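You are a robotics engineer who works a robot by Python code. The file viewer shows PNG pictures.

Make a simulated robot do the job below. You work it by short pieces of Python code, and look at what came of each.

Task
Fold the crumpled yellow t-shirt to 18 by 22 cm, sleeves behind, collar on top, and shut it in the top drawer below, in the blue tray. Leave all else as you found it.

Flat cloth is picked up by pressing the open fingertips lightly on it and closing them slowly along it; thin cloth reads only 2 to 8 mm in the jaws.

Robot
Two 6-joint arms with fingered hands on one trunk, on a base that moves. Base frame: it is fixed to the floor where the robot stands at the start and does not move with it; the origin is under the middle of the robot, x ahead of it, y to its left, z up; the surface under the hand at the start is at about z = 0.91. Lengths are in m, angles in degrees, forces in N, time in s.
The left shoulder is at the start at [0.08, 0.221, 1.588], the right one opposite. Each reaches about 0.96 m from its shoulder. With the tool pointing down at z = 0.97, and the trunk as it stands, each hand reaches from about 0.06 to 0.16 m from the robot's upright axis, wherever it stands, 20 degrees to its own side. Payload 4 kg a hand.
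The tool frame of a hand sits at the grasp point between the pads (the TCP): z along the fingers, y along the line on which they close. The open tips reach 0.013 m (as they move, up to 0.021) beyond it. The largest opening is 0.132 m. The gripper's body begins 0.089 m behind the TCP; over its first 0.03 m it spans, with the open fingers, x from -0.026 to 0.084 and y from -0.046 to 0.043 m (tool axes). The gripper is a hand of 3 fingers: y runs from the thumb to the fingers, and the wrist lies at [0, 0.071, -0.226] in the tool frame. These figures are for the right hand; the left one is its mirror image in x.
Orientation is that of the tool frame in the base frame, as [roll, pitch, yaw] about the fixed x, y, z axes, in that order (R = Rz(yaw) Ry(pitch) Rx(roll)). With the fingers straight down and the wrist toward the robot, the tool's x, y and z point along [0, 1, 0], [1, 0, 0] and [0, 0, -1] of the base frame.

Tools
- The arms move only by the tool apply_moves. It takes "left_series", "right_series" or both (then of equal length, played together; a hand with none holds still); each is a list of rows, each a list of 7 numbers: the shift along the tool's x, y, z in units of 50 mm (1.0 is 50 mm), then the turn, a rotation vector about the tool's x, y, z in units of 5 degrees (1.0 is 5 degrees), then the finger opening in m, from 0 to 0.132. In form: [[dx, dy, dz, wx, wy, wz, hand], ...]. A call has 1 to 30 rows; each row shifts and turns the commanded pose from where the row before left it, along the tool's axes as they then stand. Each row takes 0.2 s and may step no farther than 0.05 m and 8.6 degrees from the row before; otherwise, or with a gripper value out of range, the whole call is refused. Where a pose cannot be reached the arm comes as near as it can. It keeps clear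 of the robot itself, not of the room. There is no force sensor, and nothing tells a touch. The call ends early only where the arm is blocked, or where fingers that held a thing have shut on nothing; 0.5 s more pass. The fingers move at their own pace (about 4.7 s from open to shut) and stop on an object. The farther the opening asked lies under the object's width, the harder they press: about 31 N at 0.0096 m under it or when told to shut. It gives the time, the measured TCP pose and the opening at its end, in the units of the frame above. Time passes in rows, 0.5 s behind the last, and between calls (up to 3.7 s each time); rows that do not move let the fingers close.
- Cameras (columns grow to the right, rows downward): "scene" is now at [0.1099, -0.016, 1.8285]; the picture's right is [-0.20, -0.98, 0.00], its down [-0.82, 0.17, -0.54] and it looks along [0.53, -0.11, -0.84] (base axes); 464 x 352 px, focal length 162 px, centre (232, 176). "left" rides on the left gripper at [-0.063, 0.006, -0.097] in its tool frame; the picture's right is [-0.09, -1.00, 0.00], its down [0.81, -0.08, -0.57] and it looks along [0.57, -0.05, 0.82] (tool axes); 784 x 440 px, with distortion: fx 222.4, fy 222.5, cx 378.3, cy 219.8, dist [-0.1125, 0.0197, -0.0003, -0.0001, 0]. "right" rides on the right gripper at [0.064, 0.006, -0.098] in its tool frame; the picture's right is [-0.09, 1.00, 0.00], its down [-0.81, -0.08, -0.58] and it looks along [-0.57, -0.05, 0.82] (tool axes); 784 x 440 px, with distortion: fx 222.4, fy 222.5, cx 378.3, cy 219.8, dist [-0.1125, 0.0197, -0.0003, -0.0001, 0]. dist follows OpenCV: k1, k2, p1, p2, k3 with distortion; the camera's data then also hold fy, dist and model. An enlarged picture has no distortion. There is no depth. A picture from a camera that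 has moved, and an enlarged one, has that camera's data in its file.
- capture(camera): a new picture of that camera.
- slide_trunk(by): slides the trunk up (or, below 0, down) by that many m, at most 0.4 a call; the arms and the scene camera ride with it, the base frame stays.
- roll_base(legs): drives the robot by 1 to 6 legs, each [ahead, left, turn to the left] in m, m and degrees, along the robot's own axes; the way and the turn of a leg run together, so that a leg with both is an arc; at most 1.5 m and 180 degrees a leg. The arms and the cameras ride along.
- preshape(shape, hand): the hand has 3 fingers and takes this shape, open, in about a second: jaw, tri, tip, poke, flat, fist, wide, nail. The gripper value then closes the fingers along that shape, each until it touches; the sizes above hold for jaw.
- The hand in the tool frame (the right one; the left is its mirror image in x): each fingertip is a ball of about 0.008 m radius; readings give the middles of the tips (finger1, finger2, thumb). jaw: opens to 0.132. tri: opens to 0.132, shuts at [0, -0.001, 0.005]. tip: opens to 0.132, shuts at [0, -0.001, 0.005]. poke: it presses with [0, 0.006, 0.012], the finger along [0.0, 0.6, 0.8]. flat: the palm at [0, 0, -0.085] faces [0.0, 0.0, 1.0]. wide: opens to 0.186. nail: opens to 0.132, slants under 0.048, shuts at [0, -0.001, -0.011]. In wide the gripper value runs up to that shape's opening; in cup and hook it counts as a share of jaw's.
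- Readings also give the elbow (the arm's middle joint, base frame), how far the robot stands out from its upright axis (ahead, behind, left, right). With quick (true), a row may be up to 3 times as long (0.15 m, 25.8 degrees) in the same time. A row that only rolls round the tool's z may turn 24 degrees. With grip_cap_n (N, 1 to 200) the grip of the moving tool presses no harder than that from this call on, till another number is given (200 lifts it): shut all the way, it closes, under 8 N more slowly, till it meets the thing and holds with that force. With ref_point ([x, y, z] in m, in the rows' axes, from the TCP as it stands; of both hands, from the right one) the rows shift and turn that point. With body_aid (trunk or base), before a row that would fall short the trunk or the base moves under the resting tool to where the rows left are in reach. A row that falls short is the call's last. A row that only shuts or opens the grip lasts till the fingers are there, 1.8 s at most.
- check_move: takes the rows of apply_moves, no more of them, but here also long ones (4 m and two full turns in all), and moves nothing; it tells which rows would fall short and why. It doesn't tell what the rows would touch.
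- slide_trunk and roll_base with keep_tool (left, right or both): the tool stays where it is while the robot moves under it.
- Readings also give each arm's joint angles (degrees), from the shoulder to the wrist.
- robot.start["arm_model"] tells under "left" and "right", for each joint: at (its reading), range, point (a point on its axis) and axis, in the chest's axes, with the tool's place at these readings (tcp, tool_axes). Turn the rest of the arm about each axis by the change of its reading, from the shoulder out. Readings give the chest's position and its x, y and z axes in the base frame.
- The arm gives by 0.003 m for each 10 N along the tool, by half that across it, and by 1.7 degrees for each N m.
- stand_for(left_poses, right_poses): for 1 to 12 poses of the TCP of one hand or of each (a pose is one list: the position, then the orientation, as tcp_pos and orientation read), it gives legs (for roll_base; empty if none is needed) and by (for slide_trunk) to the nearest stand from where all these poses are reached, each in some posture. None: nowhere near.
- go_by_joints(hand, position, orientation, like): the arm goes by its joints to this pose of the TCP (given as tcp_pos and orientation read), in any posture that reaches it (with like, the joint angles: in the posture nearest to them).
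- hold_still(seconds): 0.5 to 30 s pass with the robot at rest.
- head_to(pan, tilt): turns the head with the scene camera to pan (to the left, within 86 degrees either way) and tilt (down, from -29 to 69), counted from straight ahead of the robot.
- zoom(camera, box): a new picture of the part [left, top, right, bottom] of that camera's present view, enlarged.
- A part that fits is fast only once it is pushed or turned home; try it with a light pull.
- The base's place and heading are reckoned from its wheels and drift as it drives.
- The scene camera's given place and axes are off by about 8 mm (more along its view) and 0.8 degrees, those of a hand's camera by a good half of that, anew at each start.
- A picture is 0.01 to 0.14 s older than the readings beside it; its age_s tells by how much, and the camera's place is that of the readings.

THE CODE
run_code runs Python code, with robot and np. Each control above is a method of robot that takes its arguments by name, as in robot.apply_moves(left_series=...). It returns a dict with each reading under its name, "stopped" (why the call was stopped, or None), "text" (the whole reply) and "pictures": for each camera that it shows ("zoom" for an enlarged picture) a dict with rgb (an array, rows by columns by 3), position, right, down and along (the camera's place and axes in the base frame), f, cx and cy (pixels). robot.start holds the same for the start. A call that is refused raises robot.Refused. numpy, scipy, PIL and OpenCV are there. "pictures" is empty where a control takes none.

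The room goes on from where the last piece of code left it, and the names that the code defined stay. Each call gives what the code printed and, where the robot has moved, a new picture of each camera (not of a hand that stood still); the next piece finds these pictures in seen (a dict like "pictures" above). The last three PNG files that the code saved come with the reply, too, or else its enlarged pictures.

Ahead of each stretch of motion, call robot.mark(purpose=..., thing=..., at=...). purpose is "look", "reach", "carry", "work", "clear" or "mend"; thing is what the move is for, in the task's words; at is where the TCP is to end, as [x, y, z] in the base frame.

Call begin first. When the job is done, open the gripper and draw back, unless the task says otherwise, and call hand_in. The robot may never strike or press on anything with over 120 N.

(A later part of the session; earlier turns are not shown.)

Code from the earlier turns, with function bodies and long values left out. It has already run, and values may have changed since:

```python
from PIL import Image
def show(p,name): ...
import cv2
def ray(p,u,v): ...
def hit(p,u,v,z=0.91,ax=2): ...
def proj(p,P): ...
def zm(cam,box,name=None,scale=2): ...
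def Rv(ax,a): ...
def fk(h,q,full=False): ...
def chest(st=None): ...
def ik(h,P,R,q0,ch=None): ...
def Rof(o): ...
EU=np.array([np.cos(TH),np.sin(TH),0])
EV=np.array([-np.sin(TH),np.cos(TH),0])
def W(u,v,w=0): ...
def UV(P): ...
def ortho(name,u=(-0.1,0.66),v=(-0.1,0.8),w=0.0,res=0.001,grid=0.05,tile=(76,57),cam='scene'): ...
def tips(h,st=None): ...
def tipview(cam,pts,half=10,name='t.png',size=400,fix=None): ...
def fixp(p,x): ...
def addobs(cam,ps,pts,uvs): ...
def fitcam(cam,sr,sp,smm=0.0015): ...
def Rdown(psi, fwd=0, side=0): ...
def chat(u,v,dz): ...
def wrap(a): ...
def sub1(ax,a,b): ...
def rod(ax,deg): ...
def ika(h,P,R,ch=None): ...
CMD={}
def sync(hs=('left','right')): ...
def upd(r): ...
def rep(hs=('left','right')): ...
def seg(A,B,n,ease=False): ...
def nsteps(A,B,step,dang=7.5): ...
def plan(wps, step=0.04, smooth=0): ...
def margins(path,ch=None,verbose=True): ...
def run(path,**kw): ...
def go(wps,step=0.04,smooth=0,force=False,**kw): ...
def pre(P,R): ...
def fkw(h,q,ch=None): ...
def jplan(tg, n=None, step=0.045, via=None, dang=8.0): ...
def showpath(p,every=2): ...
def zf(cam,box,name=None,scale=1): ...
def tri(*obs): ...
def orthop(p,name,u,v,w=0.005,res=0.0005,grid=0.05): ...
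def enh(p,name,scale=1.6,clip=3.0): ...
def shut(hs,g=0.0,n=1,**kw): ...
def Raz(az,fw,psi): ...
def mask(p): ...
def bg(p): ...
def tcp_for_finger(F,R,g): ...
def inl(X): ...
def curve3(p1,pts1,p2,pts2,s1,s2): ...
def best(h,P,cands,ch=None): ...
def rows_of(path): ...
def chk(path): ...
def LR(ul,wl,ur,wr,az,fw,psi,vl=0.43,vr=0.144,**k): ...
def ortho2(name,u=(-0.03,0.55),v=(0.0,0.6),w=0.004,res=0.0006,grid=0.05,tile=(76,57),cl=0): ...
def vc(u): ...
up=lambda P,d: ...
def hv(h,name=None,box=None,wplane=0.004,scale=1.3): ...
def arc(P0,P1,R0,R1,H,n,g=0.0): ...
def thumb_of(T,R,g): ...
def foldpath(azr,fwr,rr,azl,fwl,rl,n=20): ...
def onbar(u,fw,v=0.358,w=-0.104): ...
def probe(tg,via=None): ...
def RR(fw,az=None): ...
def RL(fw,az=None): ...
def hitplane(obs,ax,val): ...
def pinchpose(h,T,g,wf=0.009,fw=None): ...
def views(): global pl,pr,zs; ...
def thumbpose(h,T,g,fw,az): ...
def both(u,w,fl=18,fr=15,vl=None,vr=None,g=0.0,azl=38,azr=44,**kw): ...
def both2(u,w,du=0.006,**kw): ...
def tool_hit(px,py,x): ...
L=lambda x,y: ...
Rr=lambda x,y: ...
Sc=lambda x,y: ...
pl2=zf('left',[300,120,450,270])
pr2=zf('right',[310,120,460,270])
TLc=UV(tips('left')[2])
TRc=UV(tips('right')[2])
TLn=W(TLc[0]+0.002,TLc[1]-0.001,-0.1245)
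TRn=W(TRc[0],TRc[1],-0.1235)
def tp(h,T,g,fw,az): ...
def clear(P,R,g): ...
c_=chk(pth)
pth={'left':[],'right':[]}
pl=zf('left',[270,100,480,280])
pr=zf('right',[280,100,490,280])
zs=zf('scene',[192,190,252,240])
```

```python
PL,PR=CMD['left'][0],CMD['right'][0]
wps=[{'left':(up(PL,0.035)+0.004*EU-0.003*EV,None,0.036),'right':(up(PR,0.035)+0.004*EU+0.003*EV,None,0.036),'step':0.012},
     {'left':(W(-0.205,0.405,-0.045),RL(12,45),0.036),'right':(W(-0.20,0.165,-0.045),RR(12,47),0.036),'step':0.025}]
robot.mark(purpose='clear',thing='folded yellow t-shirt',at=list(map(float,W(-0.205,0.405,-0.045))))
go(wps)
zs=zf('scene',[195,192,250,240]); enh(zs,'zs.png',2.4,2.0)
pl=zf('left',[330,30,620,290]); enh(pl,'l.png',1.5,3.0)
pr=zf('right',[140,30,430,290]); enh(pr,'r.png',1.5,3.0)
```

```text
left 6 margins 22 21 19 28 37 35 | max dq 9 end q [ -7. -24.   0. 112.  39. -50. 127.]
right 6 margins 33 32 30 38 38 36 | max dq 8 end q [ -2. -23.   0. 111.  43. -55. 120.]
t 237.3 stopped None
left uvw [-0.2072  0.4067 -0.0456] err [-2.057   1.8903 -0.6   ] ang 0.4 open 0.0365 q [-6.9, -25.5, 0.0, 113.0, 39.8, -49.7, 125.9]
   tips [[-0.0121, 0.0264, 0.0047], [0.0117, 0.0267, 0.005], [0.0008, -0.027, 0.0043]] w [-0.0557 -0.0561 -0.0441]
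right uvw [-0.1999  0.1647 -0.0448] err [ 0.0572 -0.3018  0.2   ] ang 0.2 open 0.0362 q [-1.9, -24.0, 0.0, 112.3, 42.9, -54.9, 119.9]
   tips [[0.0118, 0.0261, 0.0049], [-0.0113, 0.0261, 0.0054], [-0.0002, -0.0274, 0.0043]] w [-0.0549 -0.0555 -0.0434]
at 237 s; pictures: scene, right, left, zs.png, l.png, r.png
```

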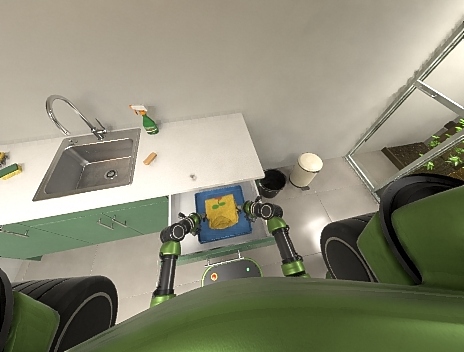

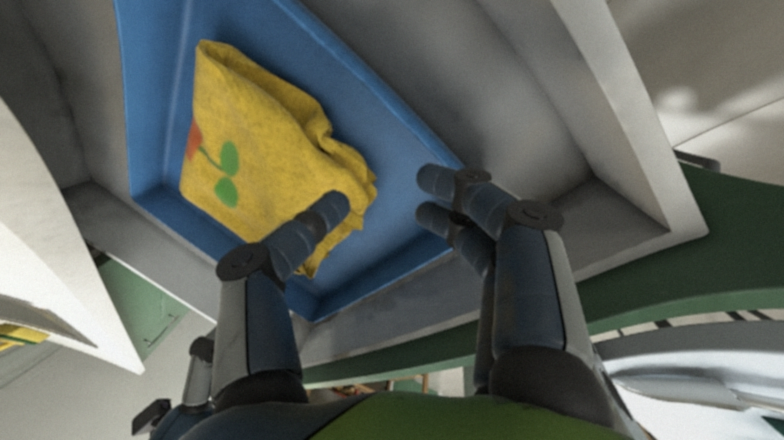

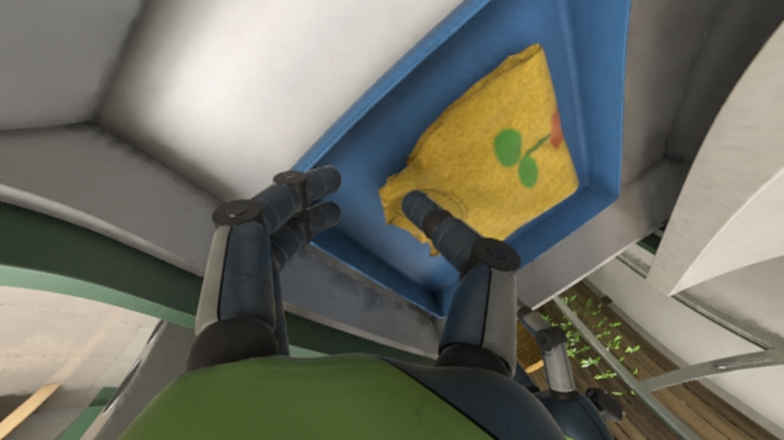

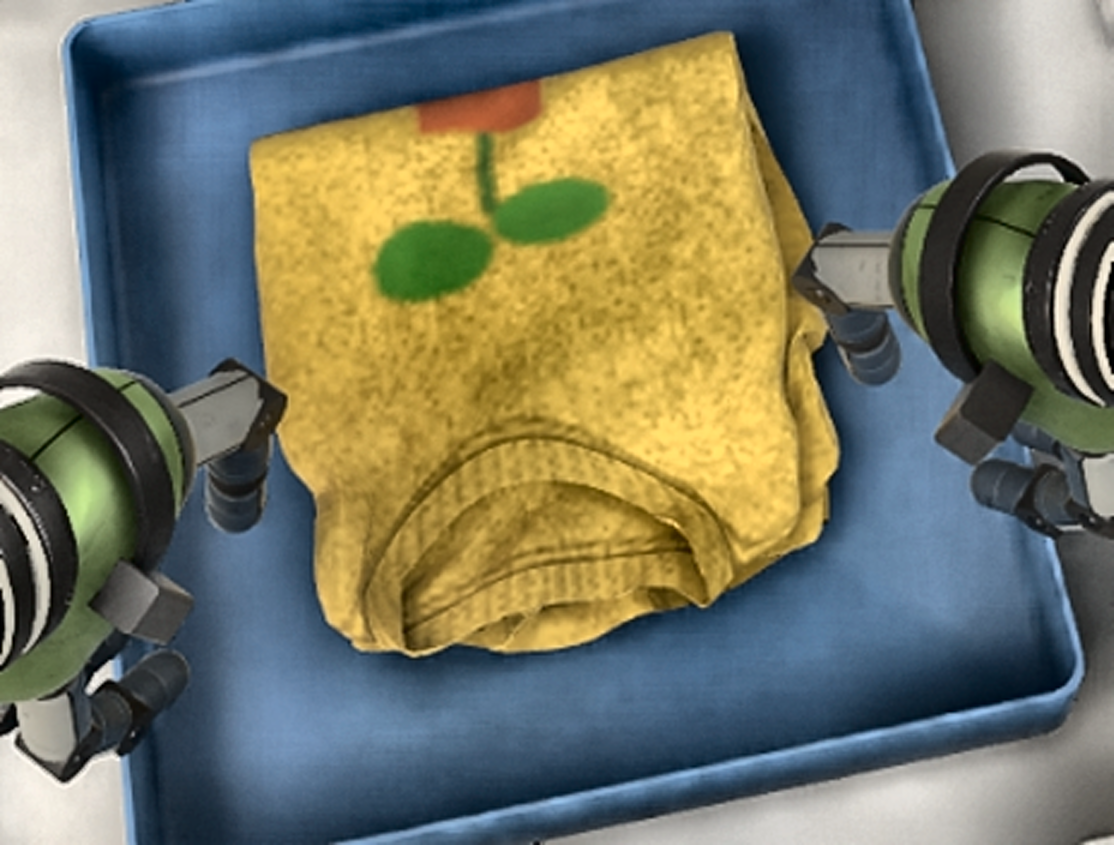

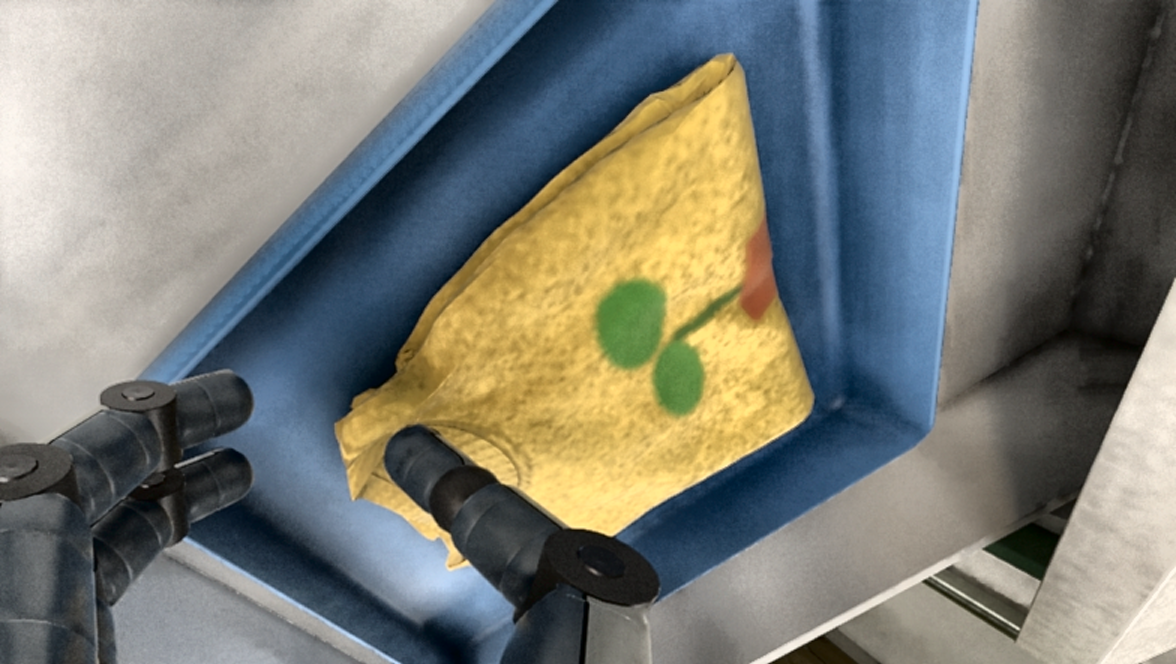

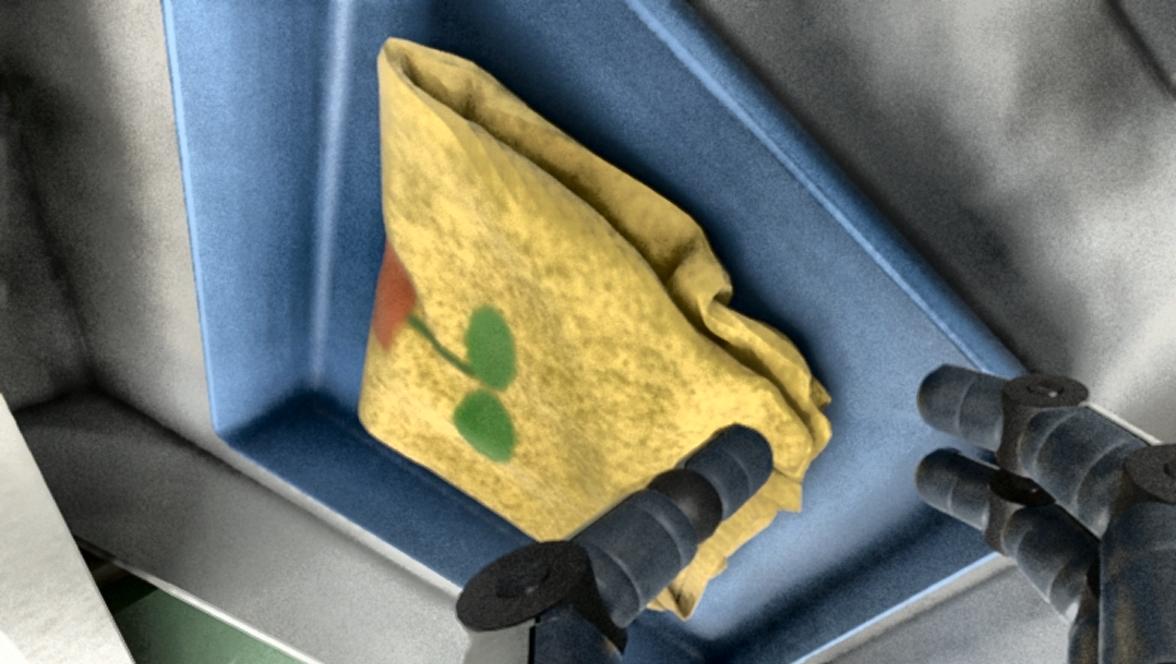

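```python
L=lambda x,y:(pl,(x+.5)/1.5-.5,(y+.5)/1.5-.5)
Rr=lambda x,y:(pr,(x+.5)/1.5-.5,(y+.5)/1.5-.5)
Sc=lambda x,y:(zs,(x+.5)/2.4-.5,(y+.5)/2.4-.5)
for nm,obs in [('left fold corner',(Sc(252,146),Rr(361,412),L(733,57))),('right fold corner',(Sc(732,34),L(813,403),Rr(385,44))),
  ('L collar corner',(Sc(412,656),L(353,500),Rr(686,618))),('R collar corner',(Sc(705,607),Rr(801,511),L(450,569))),('L shoulder',(Sc(358,648),L(336,424))),('R hem',(Sc(820,540),Rr(831,433))),('R hem2',(Sc(828,515),Rr(831,400))),
  ('leaf L',(Sc(433,261),L(630,324),Rr(484,426))),('leaf R',(Sc(551,211),L(679,377),Rr(490,347))),('pot corner L',(Sc(421,133),L(745,250))),('pot corner R',(Sc(535,120),Rr(415,300),L(757,319)))]:
    X,e=tri(*obs); print(nm,UV(X).round(4),e)
for q in [(520,652),(600,635),(660,605)]: print('hem',UV(hit(*Sc(*q),0.91-0.133)).round(3))
print('right side',[UV(hit(*Rr(*q),0.91-0.13))[:2].round(3) for q in [(470,62),(570,135),(690,215),(730,290),(795,345)]])
print('left side',[UV(hit(*L(*q),0.91-0.13))[:2].round(3) for q in [(650,95),(560,175),(480,250),(425,305),(397,360)]])
m=ortho2('m.png',u=(-0.29,0.02),v=(0.13,0.44),w=-0.118,res=0.0004,cl=1.5)
pl2=zf('left',[350,130,460,240]); enh(pl2,'l.png',1.4,4.0)
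pr2=zf('right',[290,100,400,230]); enh(pr2,'r.png',1.4,4.0)
```

```text
left fold corner [-0.0336  0.3774 -0.1153] [2.1, 1.2, 2.0]
right fold corner [-0.0274  0.2005 -0.1091] [0.7, 0.5, 0.4]
L collar corner [-0.2267  0.3448 -0.1005] [2.1, 1.6, 0.7]
R collar corner [-0.2257  0.2482 -0.1182] [2.4, 2.2, 0.3]
L shoulder [-0.2127  0.3637 -0.1276] [1.9, 1.9]
R hem [-0.2093  0.2069 -0.1226] [1.0, 1.0]
R hem2 [-0.1998  0.201  -0.1321] [2.2, 2.2]
leaf L [-0.0928  0.3196 -0.1087] [1.9, 2.5, 1.2]
leaf R [-0.0825  0.2761 -0.1091] [1.5, 1.5, 0.5]
pot corner L [-0.045   0.3151 -0.1086] [2.2, 2.2]
pot corner R [-0.049   0.2783 -0.1073] [3.6, 3.3, 1.6]
hem [-0.222  0.311 -0.133]
hem [-0.221  0.284 -0.133]
hem [-0.216  0.263 -0.133]
right side [array([-0.036,  0.197]), array([-0.071,  0.191]), array([-0.117,  0.182]), array([-0.143,  0.193]), array([-0.175,  0.191])]
left side [array([-0.053,  0.382]), array([-0.089,  0.382]), array([-0.126,  0.381]), array([-0.154,  0.379]), array([-0.176,  0.368])]
at 237 s; pictures: m.png, l.png, r.png
```

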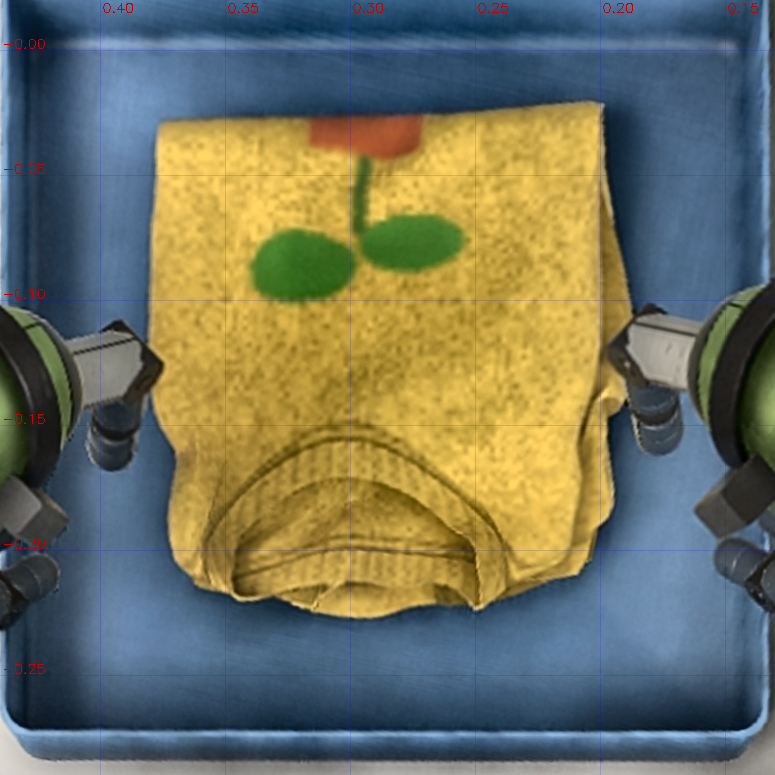

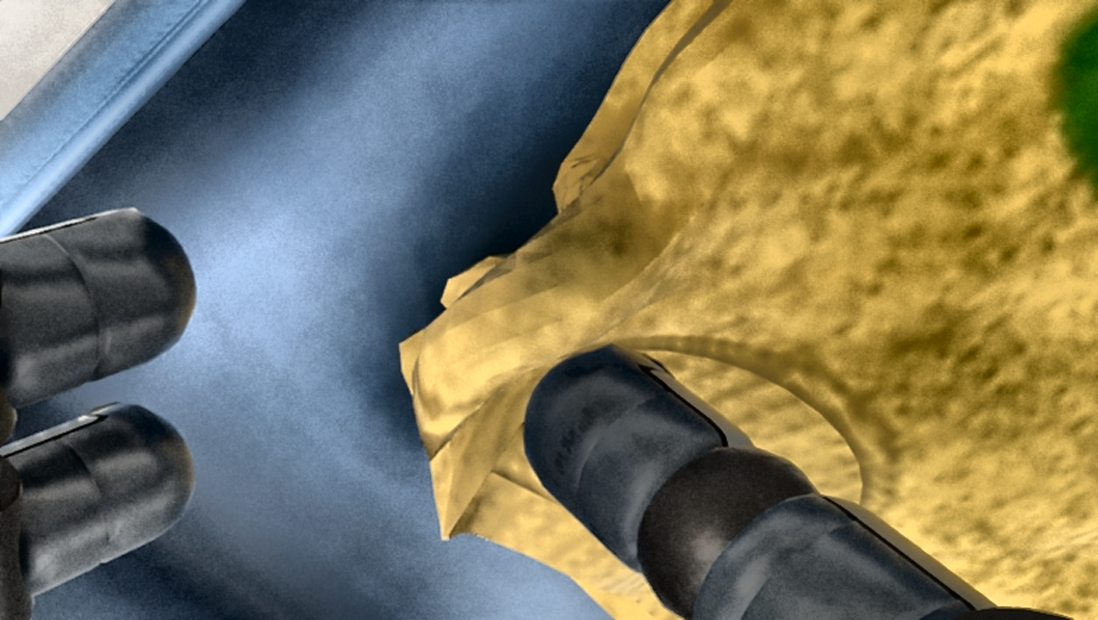

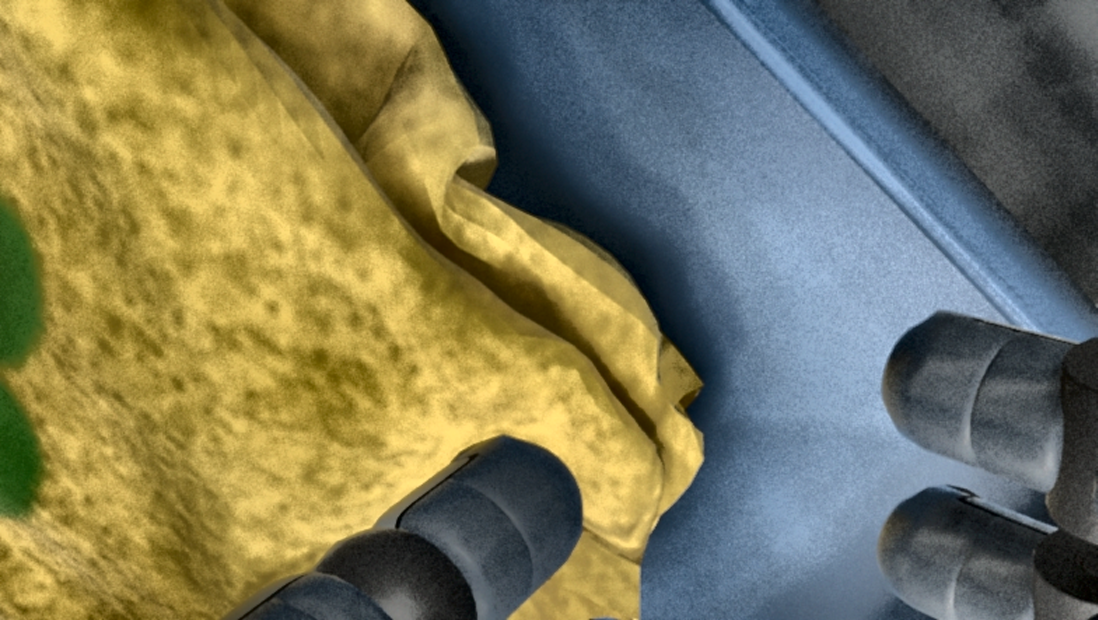

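```python
zs=zf('scene',[210,215,238,236]); enh(zs,'zs.png',2.4,2.5)
pl2=zf('left',[370,190,470,280]); enh(pl2,'l.png',1.4,4.0)
pr2=zf('right',[280,190,390,290]); enh(pr2,'r.png',1.4,4.0)
for az in (25,30,35):
    for u_,w_,fw in [(-0.21,-0.12,10),(-0.245,-0.085,0),(-0.245,-0.105,0)]:
        a=ika('right',W(u_,0.296,w_),RR(fw,az))[0]; print(az,u_,w_,a[0].round(),round(a[1]))
```

```text
25 -0.21 -0.12 [ -42.  -15.    0.   94.  -24.  -32. -148.] 24
25 -0.245 -0.085 [ -44.  -16.    0.  103.  -16.  -50. -155.] 17
25 -0.245 -0.105 [ -44.  -15.    0.   99.  -17.  -47. -153.] 19
30 -0.21 -0.12 [ -40.  -16.    0.   94.  -15.  -29. -161.] 11
30 -0.245 -0.085 [ -43.  -16.    0.  103.  -11.  -48. -163.] 9
30 -0.245 -0.105 [ -43.  -15.    0.   99.  -12.  -45. -162.] 10
35 -0.21 -0.12 [ -38.  -16.    0.   94.   -4.  -28. -175.] -3
35 -0.245 -0.085 [ -42.  -16.    0.  103.   -6.  -47. -171.] 1
35 -0.245 -0.105 [ -42.  -15.    0.   99.   -6.  -44. -171.] 1
at 237 s; pictures: zs.png, l.png, r.png
```

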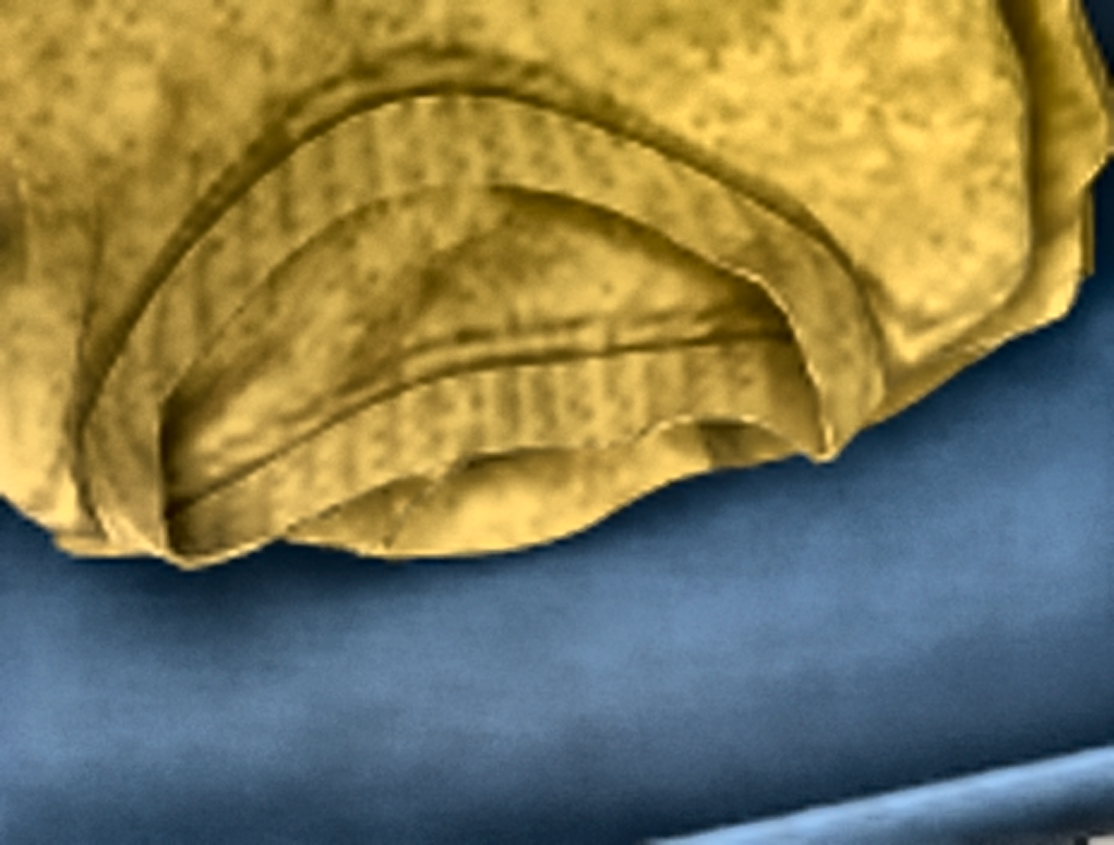

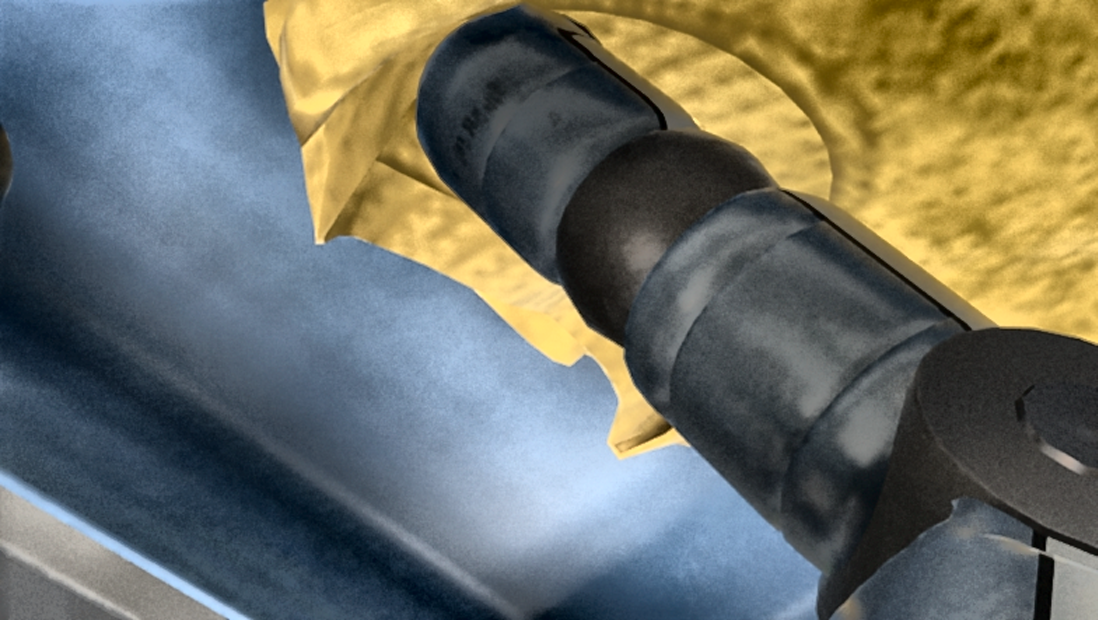

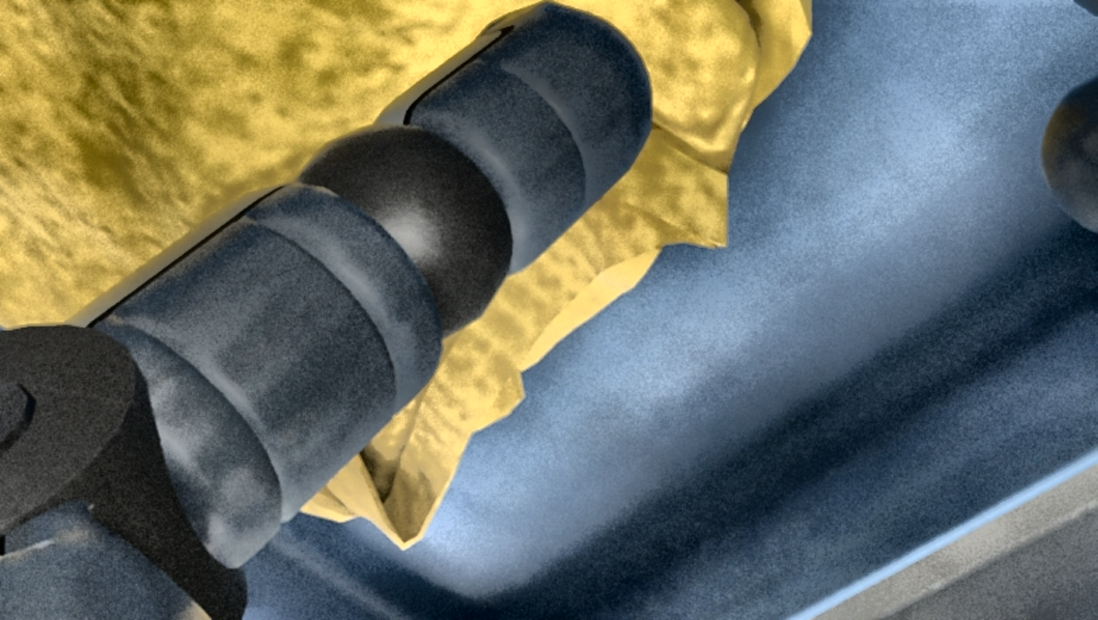

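```python
Sc=lambda x,y:(zs,(x+.5)/2.4-.5,(y+.5)/2.4-.5)
Rr=lambda x,y:(pr2,(x+.5)/1.4-.5,(y+.5)/1.4-.5)
L=lambda x,y:(pl2,(x+.5)/1.4-.5,(y+.5)/1.4-.5)
def curve_tri(ob,fn,poly):
    best=None
    for a,b in zip(poly[:-1],poly[1:]):
        for t in np.linspace(0,1,21):
            q=np.array(a)*(1-t)+np.array(b)*t; X,e=tri(ob,fn(*q))
            if best is None or e[0]<best[1]: best=(UV(X).round(4),e[0],q.round())
    return best
rib=[(722,246),(660,248),(600,272),(560,315),(520,368),(470,420),(440,495),(408,547)]
hem=[(660,250),(635,283),(590,316),(525,368),(523,398),(470,435)]
for q in [(700,419),(620,442),(540,451),(470,460),(400,485),(300,528)]: print('rib',q,curve_tri(Sc(*q),Rr,rib))
for q in [(680,482),(600,522),(520,548),(400,560)]: print('hem',q,curve_tri(Sc(*q),Rr,hem))
for q in [(480,187),(500,362),(450,97)]: print(q,UV(hit(*Sc(*q),0.91-0.118)).round(3))
for h in ('left','right'):
  for psi in (0,):
    for u_,w_,fw in [(-0.21,-0.12,5),(-0.245,-0.085,0),(-0.245,-0.105,-5),(-0.30,0.0,10),(-0.42,0.0,30)]:
        a=ika(h,W(u_,0.296,w_),Rdown(psi,fw))[0]; print(h,u_,w_,a[0].round(),round(a[1]))
```

```text
rib (700, 419) (array([-0.2152,  0.266 , -0.1142]), 0.1, array([603., 271.]))
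rib (620, 442) (array([-0.216 ,  0.2783, -0.1143]), 0.0, array([568., 306.]))
rib (540, 451) (array([-0.2168,  0.2901, -0.1079]), 0.1, array([524., 363.]))
rib (470, 460) (array([-0.217 ,  0.3005, -0.1043]), 0.0, array([488., 402.]))
rib (400, 485) (array([-0.2188,  0.3111, -0.1034]), 0.0, array([464., 435.]))
rib (300, 528) (array([-0.2238,  0.3261, -0.0969]), 0.0, array([432., 508.]))
hem (680, 482) (array([-0.2222,  0.2706, -0.1195]), 0.0, array([628., 288.]))
hem (600, 522) (array([-0.2238,  0.2833, -0.1262]), 0.0, array([608., 303.]))
hem (520, 548) (array([-0.2243,  0.2957, -0.1294]), 0.1, array([580., 324.]))
hem (400, 560) (array([-0.2252,  0.3133, -0.1191]), 0.1, array([518., 402.]))
(480, 187) [-0.173  0.292 -0.118]
(500, 362) [-0.2    0.294 -0.118]
(450, 97) [-0.158  0.295 -0.118]
left -0.21 -0.12 [ -32.    6.    0.   75.   19. -111.   35.] 4
left -0.245 -0.085 [ -33.    3.    0.   84.   24. -120.   40.] -5
left -0.245 -0.105 [ -32.    6.    0.   75.   26. -119.   37.] -4
left -0.3 0.0 [ -43.   -9.    0.  112.   24. -124.   53.] -9
left -0.42 0.0 [ -81.  -24.    0.  124.   10. -101.   83.] 14
right -0.21 -0.12 [ -33.    6.    0.   75.   19. -111.   35.] 4
right -0.245 -0.085 [ -34.    3.    0.   84.   24. -120.   40.] -5
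right -0.245 -0.105 [ -32.    7.    0.   75.   26. -119.   37.] -4
right -0.3 0.0 [ -43.   -8.    0.  112.   24. -124.   53.] -9
right -0.42 0.0 [ -81.  -24.    0.  124.   10. -101.   83.] 14
at 237 s; pictures: none, as the robot has not moved
```

```python
Rc=Rdown(0,16)
HC=W(-0.212,0.293,-0.07)
p=jplan({'left':(HC,Rc,0.028)},via={'left':(W(-0.19,0.36,-0.025),Rdown(62,14,-8))})
margins(p); print(chk(p))
Pr_,Rr_=CMD['right']
def cloud(h,P,R,g):
    sx=1 if h=='right' else -1
    pts=[(x*sx,y,z) for x in(-0.023,0.023) for y,z in [(g/2+0.016,0.005),(0.044+g*0.35,-0.047),(0.05,-0.087)]]+[(x,y,z) for x in(-0.011,0.011) for y,z in [(-g/2-0.017,0.005),(-0.053-g*0.35,-0.047),(-0.046,-0.089)]]+[(sx*0.084,y,z) for y in(-0.02,0.03) for z in(-0.09,-0.125)]
    return np.array([UV(P+R@np.array(t)) for t in pts])
cr=cloud('right',Pr_,Rr_,0.036)
for P,R,g in p['left']:
    c=cloud('left',P,R,g); d=np.linalg.norm(c[:,None]-cr[None],axis=2).min()
    print(UV(P).round(3),'low',c[:,2].min().round(3),'to right hand',d.round(3))
for u_,w_,fw in [(-0.205,-0.112,16),(-0.225,-0.088,18),(-0.238,-0.082,18),(-0.24,-0.03,25),(-0.33,0.02,30)]:
    a=ika('left',W(u_,0.293,w_),Rdown(0,fw))[0]; print(u_,w_,a[0].round(),round(a[1]))
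```

```text
left 18 margins 34 35 35 35 35 36 32 28 24 21 18 15 12 10 8 6 5 4 | max dq 7 end q [ -37.   -1.    0.   93.   15. -111.   40.]
(True, 'every row is in reach\nleft fingertips at the last pose, as now bent (base frame): [[0.374, -0.053, 0.842], [0.377, -0.03, 0.842], [0.324, -0.036, 0.828]]')
[-0.204  0.403 -0.041] low -0.054 to right hand 0.139
[-0.202  0.4   -0.037] low -0.05 to right hand 0.133
[-0.199  0.397 -0.034] low -0.047 to right hand 0.128
[-0.197  0.393 -0.031] low -0.044 to right hand 0.124
[-0.195  0.389 -0.028] low -0.041 to right hand 0.121
[-0.193  0.384 -0.026] low -0.039 to right hand 0.115
[-0.191  0.378 -0.025] low -0.038 to right hand 0.111
[-0.19   0.372 -0.024] low -0.037 to right hand 0.108
[-0.19   0.365 -0.024] low -0.036 to right hand 0.106
[-0.19   0.357 -0.026] low -0.037 to right hand 0.106
[-0.191  0.349 -0.028] low -0.038 to right hand 0.107
[-0.193  0.341 -0.032] low -0.042 to right hand 0.093
[-0.195  0.333 -0.036] low -0.047 to right hand 0.078
[-0.199  0.324 -0.042] low -0.055 to right hand 0.063
[-0.202  0.316 -0.049] low -0.062 to right hand 0.054
[-0.205  0.308 -0.056] low -0.069 to right hand 0.046
[-0.209  0.301 -0.063] low -0.076 to right hand 0.034
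[-0.212  0.293 -0.07 ] low -0.083 to right hand 0.033
-0.205 -0.112 [ -36.    0.    0.   84.   14. -104.   37.] 11
-0.225 -0.088 [ -39.   -4.    0.   93.   14. -106.   41.] 9
-0.238 -0.082 [ -40.   -5.    0.   95.   15. -107.   43.] 8
-0.24 -0.03 [ -44.   -9.    0.  107.   11. -109.   46.] 6
-0.33 0.02 [ -61.  -19.    0.  123.    9. -109.   64.] 6
at 237 s; pictures: scene
```

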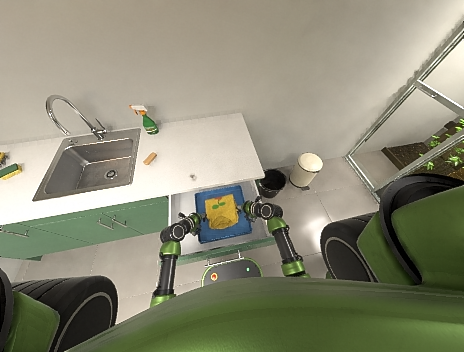

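```python
p=jplan({'left':(HC,Rc,0.028),'right':(W(-0.15,0.11,0.01),RR(15,52),0.036)},via={'left':(W(-0.19,0.36,-0.03),Rdown(62,14,-8))})
ok=margins(p); c_=chk(p); print(c_[0])
if ok and c_[0]:
    robot.mark(purpose='reach',thing='collar of the yellow t-shirt',at=list(map(float,HC)))
    run(p); rep()
    pl=zf('left',[270,100,490,290]); enh(pl,'l.png',1.5,3.0)
    pr=zf('right',[180,40,480,300]); enh(pr,'r.png',1.5,3.0)
    zs2=zf('scene',[195,192,250,240]); enh(zs2,'zs.png',2.0,2.0)
```

```text
left 18 margins 35 35 35 35 36 36 32 29 25 22 18 15 13 10 8 6 5 4 | max dq 7 end q [ -37.   -1.    0.   93.   15. -111.   40.]
right 18 margins 35 35 35 35 35 35 35 35 35 35 35 34 34 34 34 34 34 34 | max dq 1 end q [ 13. -15.   0. 113.  50. -75. 112.]
True
t 241.7 stopped None
left uvw [-0.2143  0.2946 -0.0709] err [-2.0882  1.8451 -0.9   ] ang 0.4 open 0.0291 q [-36.8, -2.3, 0.0, 94.3, 15.3, -111.1, 39.9]
   tips [[-0.012, 0.0222, 0.0046], [0.0116, 0.0219, 0.0044], [-0.0003, -0.0228, 0.0037]] w [-0.0693 -0.0692 -0.0807]
right uvw [-0.1499  0.1096  0.0101] err [ 0.0802 -0.3767  0.1   ] ang 0.3 open 0.0362 q [12.8, -15.5, 0.0, 114.2, 50.0, -75.0, 111.8]
   tips [[0.0118, 0.0261, 0.0049], [-0.0113, 0.0261, 0.0054], [-0.0002, -0.0274, 0.0043]] w [-0.0013 -0.0019  0.013 ]
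at 242 s; pictures: scene, right, left, l.png, r.png, zs.png
```

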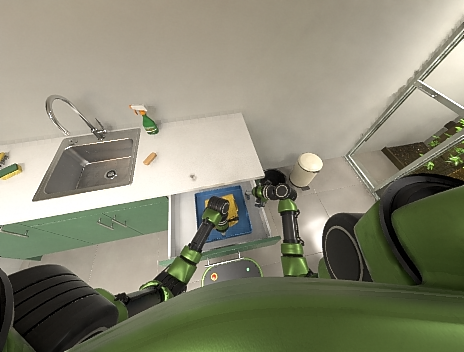

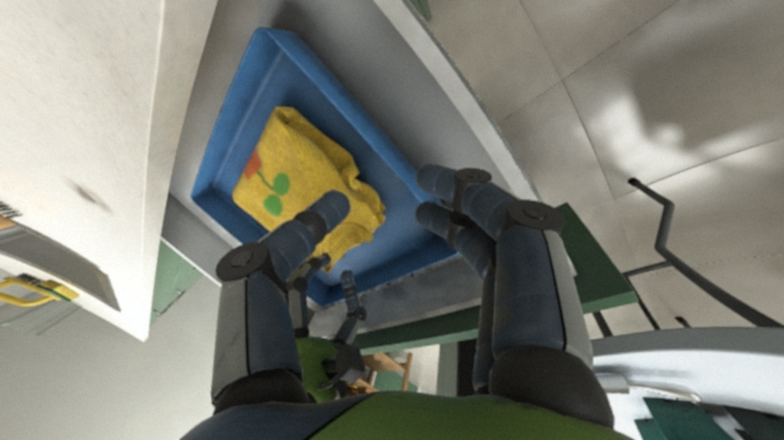

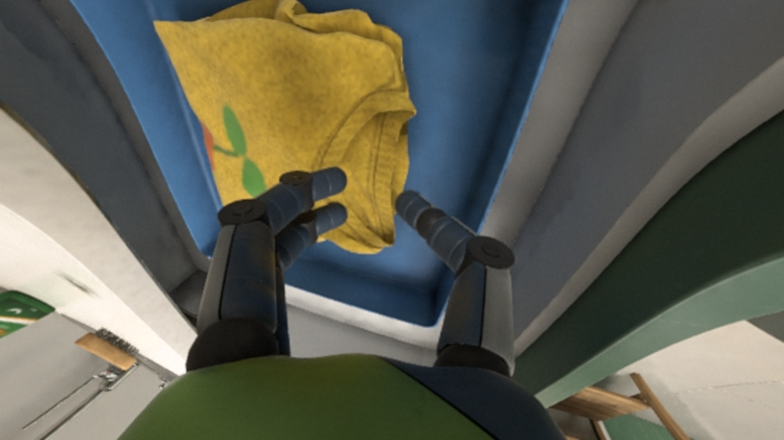

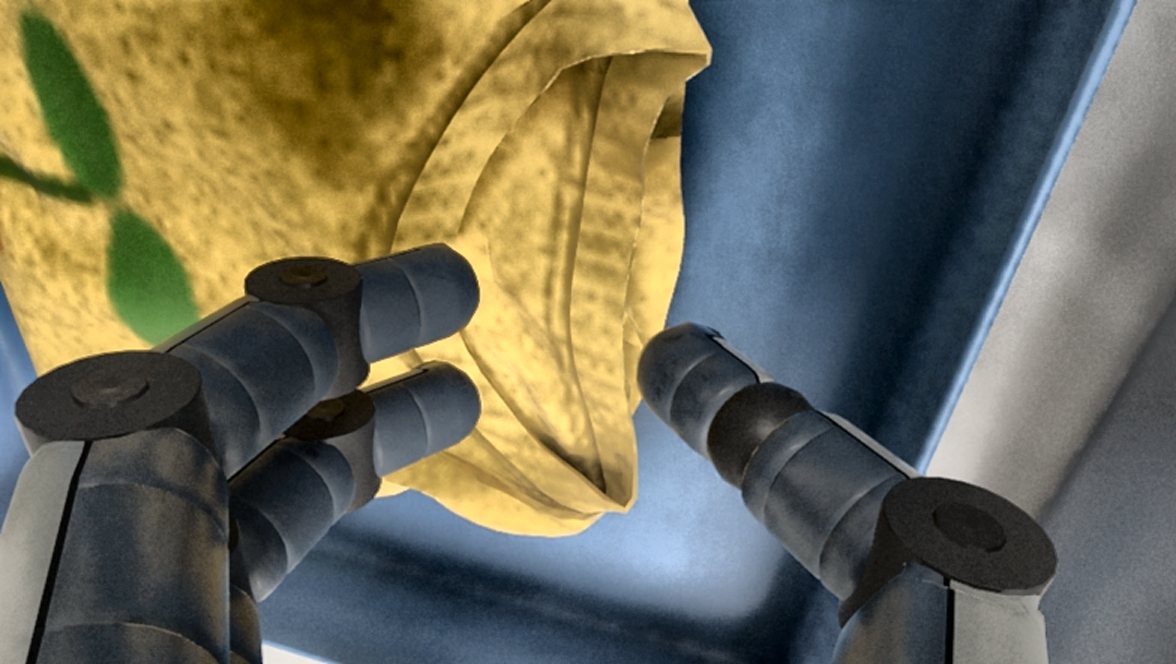

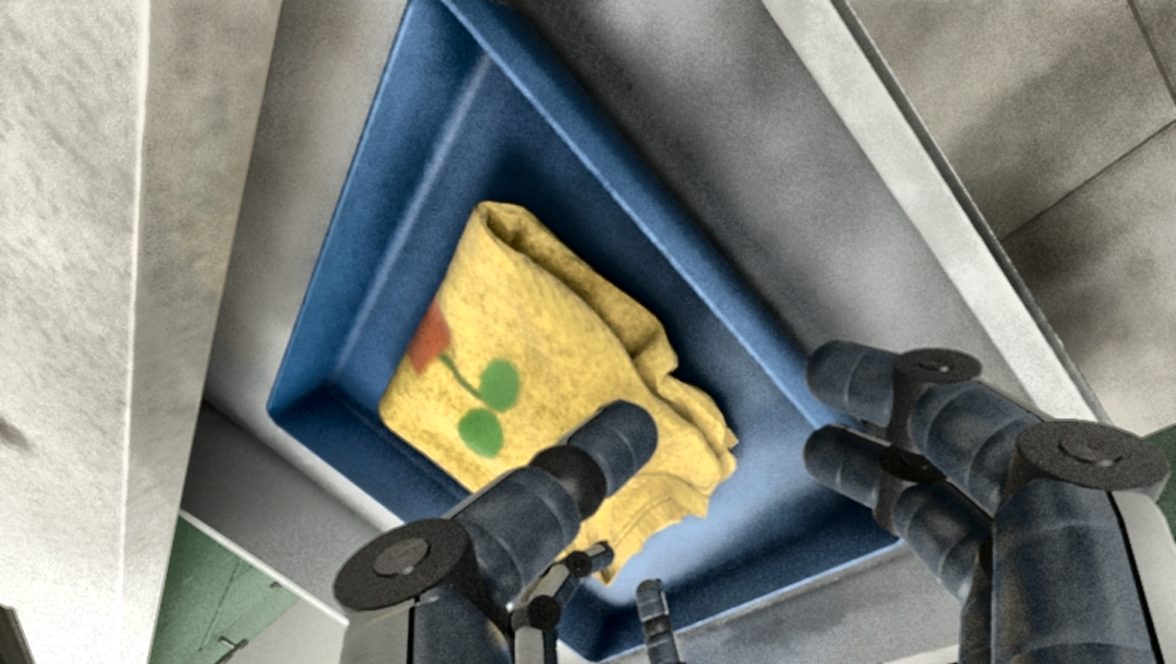

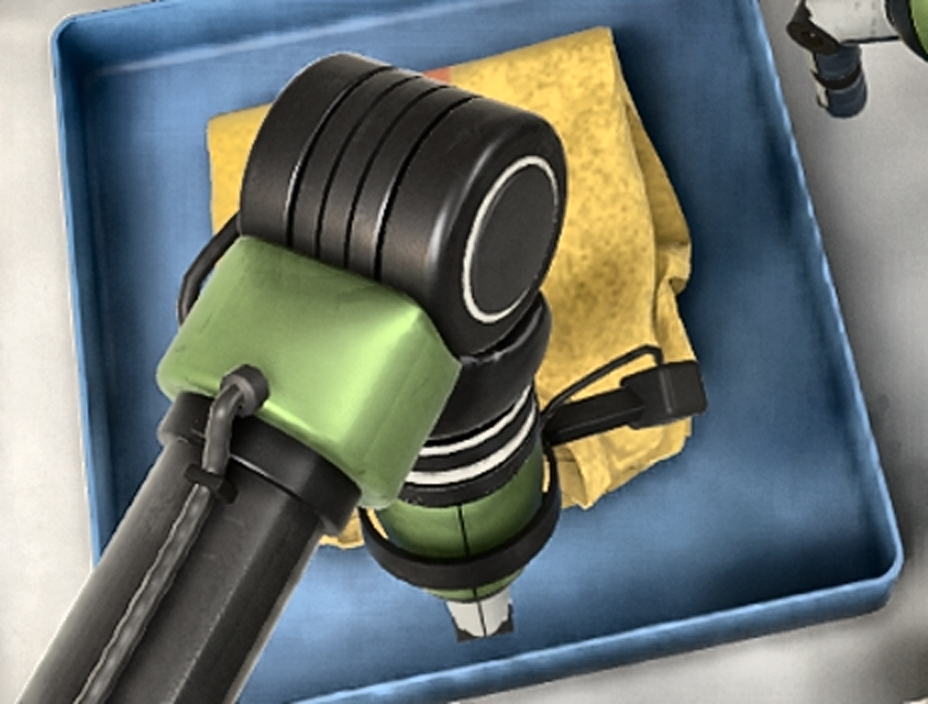

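```python
L=lambda x,y:(pl,(x+.5)/1.5-.5,(y+.5)/1.5-.5)
ribL=[(668,100),(648,145),(640,220),(630,280),(623,330),(625,380),(636,450),(630,510)]
seamL=[(610,60),(590,170),(576,270),(570,350),(585,430),(605,492)]
hemL=[(685,90),(681,170),(685,230),(676,290),(662,335),(640,400)]
frontL=[(560,72),(510,125),(470,195),(458,240),(462,330),(490,390),(550,450)]
for q in [(700,419),(620,442),(540,451),(470,460),(400,485)]: print('rib',curve_tri(Sc(*q),L,ribL))
for q in [(700,343),(600,353),(500,362),(400,390)]: print('seam',curve_tri(Sc(*q),L,seamL))
for q in [(680,482),(600,522),(520,548),(400,560)]: print('hem',curve_tri(Sc(*q),L,hemL))
for q in [(620,212),(500,186),(380,198)]: print('front',curve_tri(Sc(*q),L,frontL))
```

```text
rib (array([-0.2185,  0.2663, -0.1021]), 0.0, array([645., 171.]))
rib (array([-0.2177,  0.2784, -0.1084]), 0.0, array([640., 223.]))
rib (array([-0.2184,  0.2901, -0.102 ]), 0.0, array([629., 290.]))
rib (array([-0.2306,  0.2996, -0.0568]), 0.0, array([634., 471.]))
rib (array([-0.2302,  0.3099, -0.0632]), 0.0, array([632., 495.]))
seam (array([-0.2101,  0.2643, -0.0937]), 0.0, array([591., 164.]))
seam (array([-0.2121,  0.2791, -0.0817]), 0.0, array([576., 270.]))
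seam (array([-0.2123,  0.2934, -0.0786]), 0.8, array([570., 350.]))
seam (array([-0.205 ,  0.3089, -0.107 ]), 1.0, array([570., 346.]))
hem (array([-0.2251,  0.2707, -0.1088]), 0.0, array([682., 191.]))
hem (array([-0.2261,  0.2833, -0.1175]), 0.0, array([684., 239.]))
hem (array([-0.2257,  0.2957, -0.1239]), 0.0, array([677., 281.]))
hem (array([-0.2239,  0.3135, -0.1235]), 0.0, array([658., 348.]))
front (array([-0.187 ,  0.2724, -0.0983]), 0.0, array([478., 181.]))
front (array([-0.1758,  0.2896, -0.1129]), 1.0, array([460., 233.]))
front (array([-0.1438,  0.3098, -0.2011]), 0.1, array([474., 188.]))
at 242 s; pictures: none, as the robot has not moved
```

```python
robot.mark(purpose='reach',thing='collar of the yellow t-shirt',at=list(map(float,W(-0.202,0.293,-0.109))))
pth=plan([{'left':(W(-0.212,0.291,-0.103),Rc,0.028),'step':0.011}])
for s in np.linspace(0.2,1,5):
    pth['left'].append((W(-0.212+0.012*s,0.291,-0.103-0.006*s),Rc,max(0,0.028-0.028*s)))
pth['left'].append(pth['left'][-1])
margins(pth); run(pth); rep(['left']); print([UV(t).round(4) for t in tips('left')])
pl=zf('left',[300,130,460,270]); enh(pl,'l.png',1.5,3.0)
pr=zf('right',[260,180,420,320]); enh(pr,'r.png',1.5,3.0)
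```

```text
left 10 margins 5 7 8 10 10 10 10 10 10 10 | max dq 2 end q [ -36.    1.    0.   84.   14. -105.   37.]
t 244.3 stopped None
left uvw [-0.2022  0.2929 -0.1089] err [-2.0134  2.0884  0.1   ] ang 0.4 open 0.0 q [-35.9, 0.1, 0.0, 85.3, 14.4, -104.9, 37.3]
   tips [[-0.0126, 0.0036, 0.0062], [0.012, 0.0061, 0.0068], [0.0002, -0.0057, 0.0051]] w [-0.1139 -0.1138 -0.1154]
[array([-0.1971,  0.2802, -0.1139]), array([-0.1944,  0.3048, -0.1138]), array([-0.2063,  0.2931, -0.1154])]
at 244 s; pictures: scene, left, l.png, r.png
```

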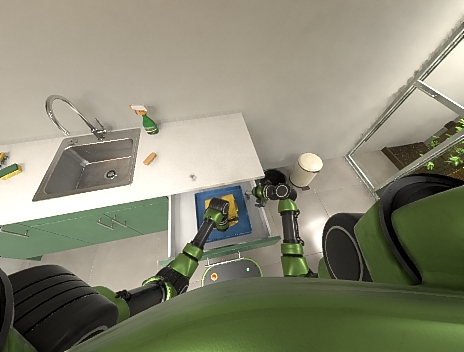

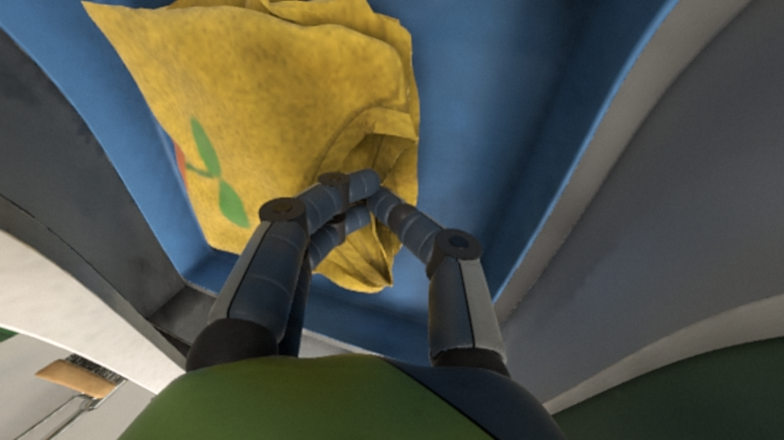

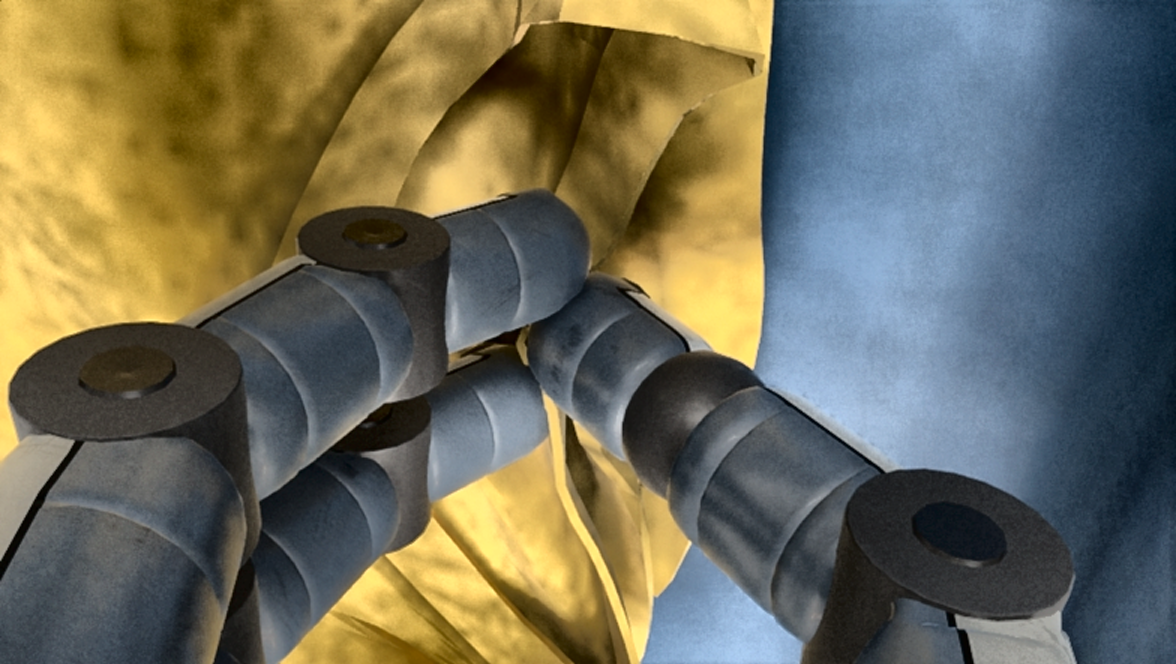

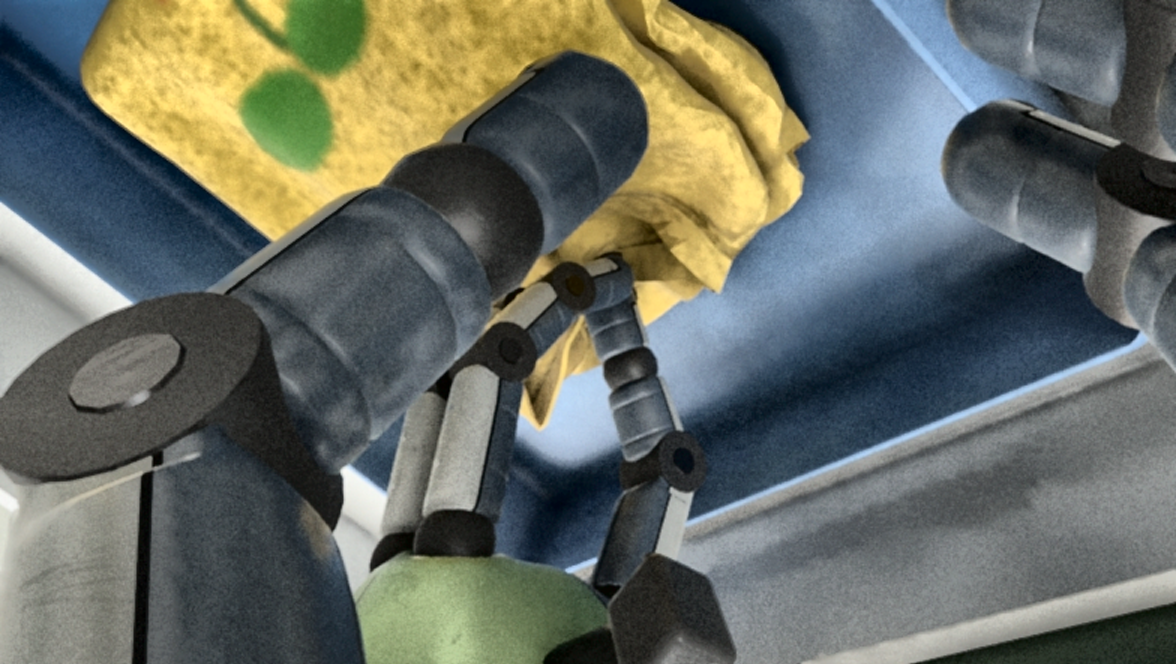

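```python
refR=zf('right',[200,80,400,270]); refS=zf('scene',[195,192,250,240])
robot.mark(purpose='work',thing='yellow t-shirt',at=list(map(float,W(-0.236,0.291,-0.082))))
go([{'left':(W(-0.203,0.291,-0.096),Rc,0.0),'step':0.007},{'left':(W(-0.219,0.291,-0.084),Rdown(0,17),0.0),'step':0.007}])
def cmp():
    global pl,pr,zs2
    pl=zf('left',[200,20,500,300]); enh(pl,'l.png',1.5,2.0)
    pr=zf('right',[200,80,400,270]); zs2=zf('scene',[195,192,250,240])
    def edges(im,ref):
        out=im.copy(); 
        def mask(a): a=a.astype(int); return (((a[...,0]+a[...,1])/2-a[...,2])>45).astype(np.uint8)
        cs,_=cv2.findContours(mask(ref),cv2.RETR_EXTERNAL,cv2.CHAIN_APPROX_NONE); cv2.drawContours(out,[c for c in cs if len(c)>60],-1,(255,0,0),1); return out
    Image.fromarray(cv2.resize(edges(pr['rgb'],refR['rgb']),None,fx=1.5,fy=1.5)).save('r.png')
    Image.fromarray(cv2.resize(edges(zs2['rgb'],refS['rgb']),None,fx=2.2,fy=2.2)).save('zs.png')
cmp()
```

```text
left 5 margins 9 8 8 8 7 | max dq 2 end q [ -38.   -2.    0.   92.   15. -108.   40.]
t 245.8 stopped None
left uvw [-0.2209  0.2926 -0.0842] err [-1.7175  1.8024 -0.2   ] ang 0.3 open 0.0 q [-38.3, -3.2, 0.0, 93.1, 14.6, -107.8, 40.7]
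   tips [[-0.0114, -0.0018, 0.0023], [0.0123, 0.0033, 0.0059], [-0.0003, -0.0011, 0.0016]] w [-0.0869 -0.0889 -0.0861]
at 246 s; pictures: scene, left, l.png, r.png, zs.png
```

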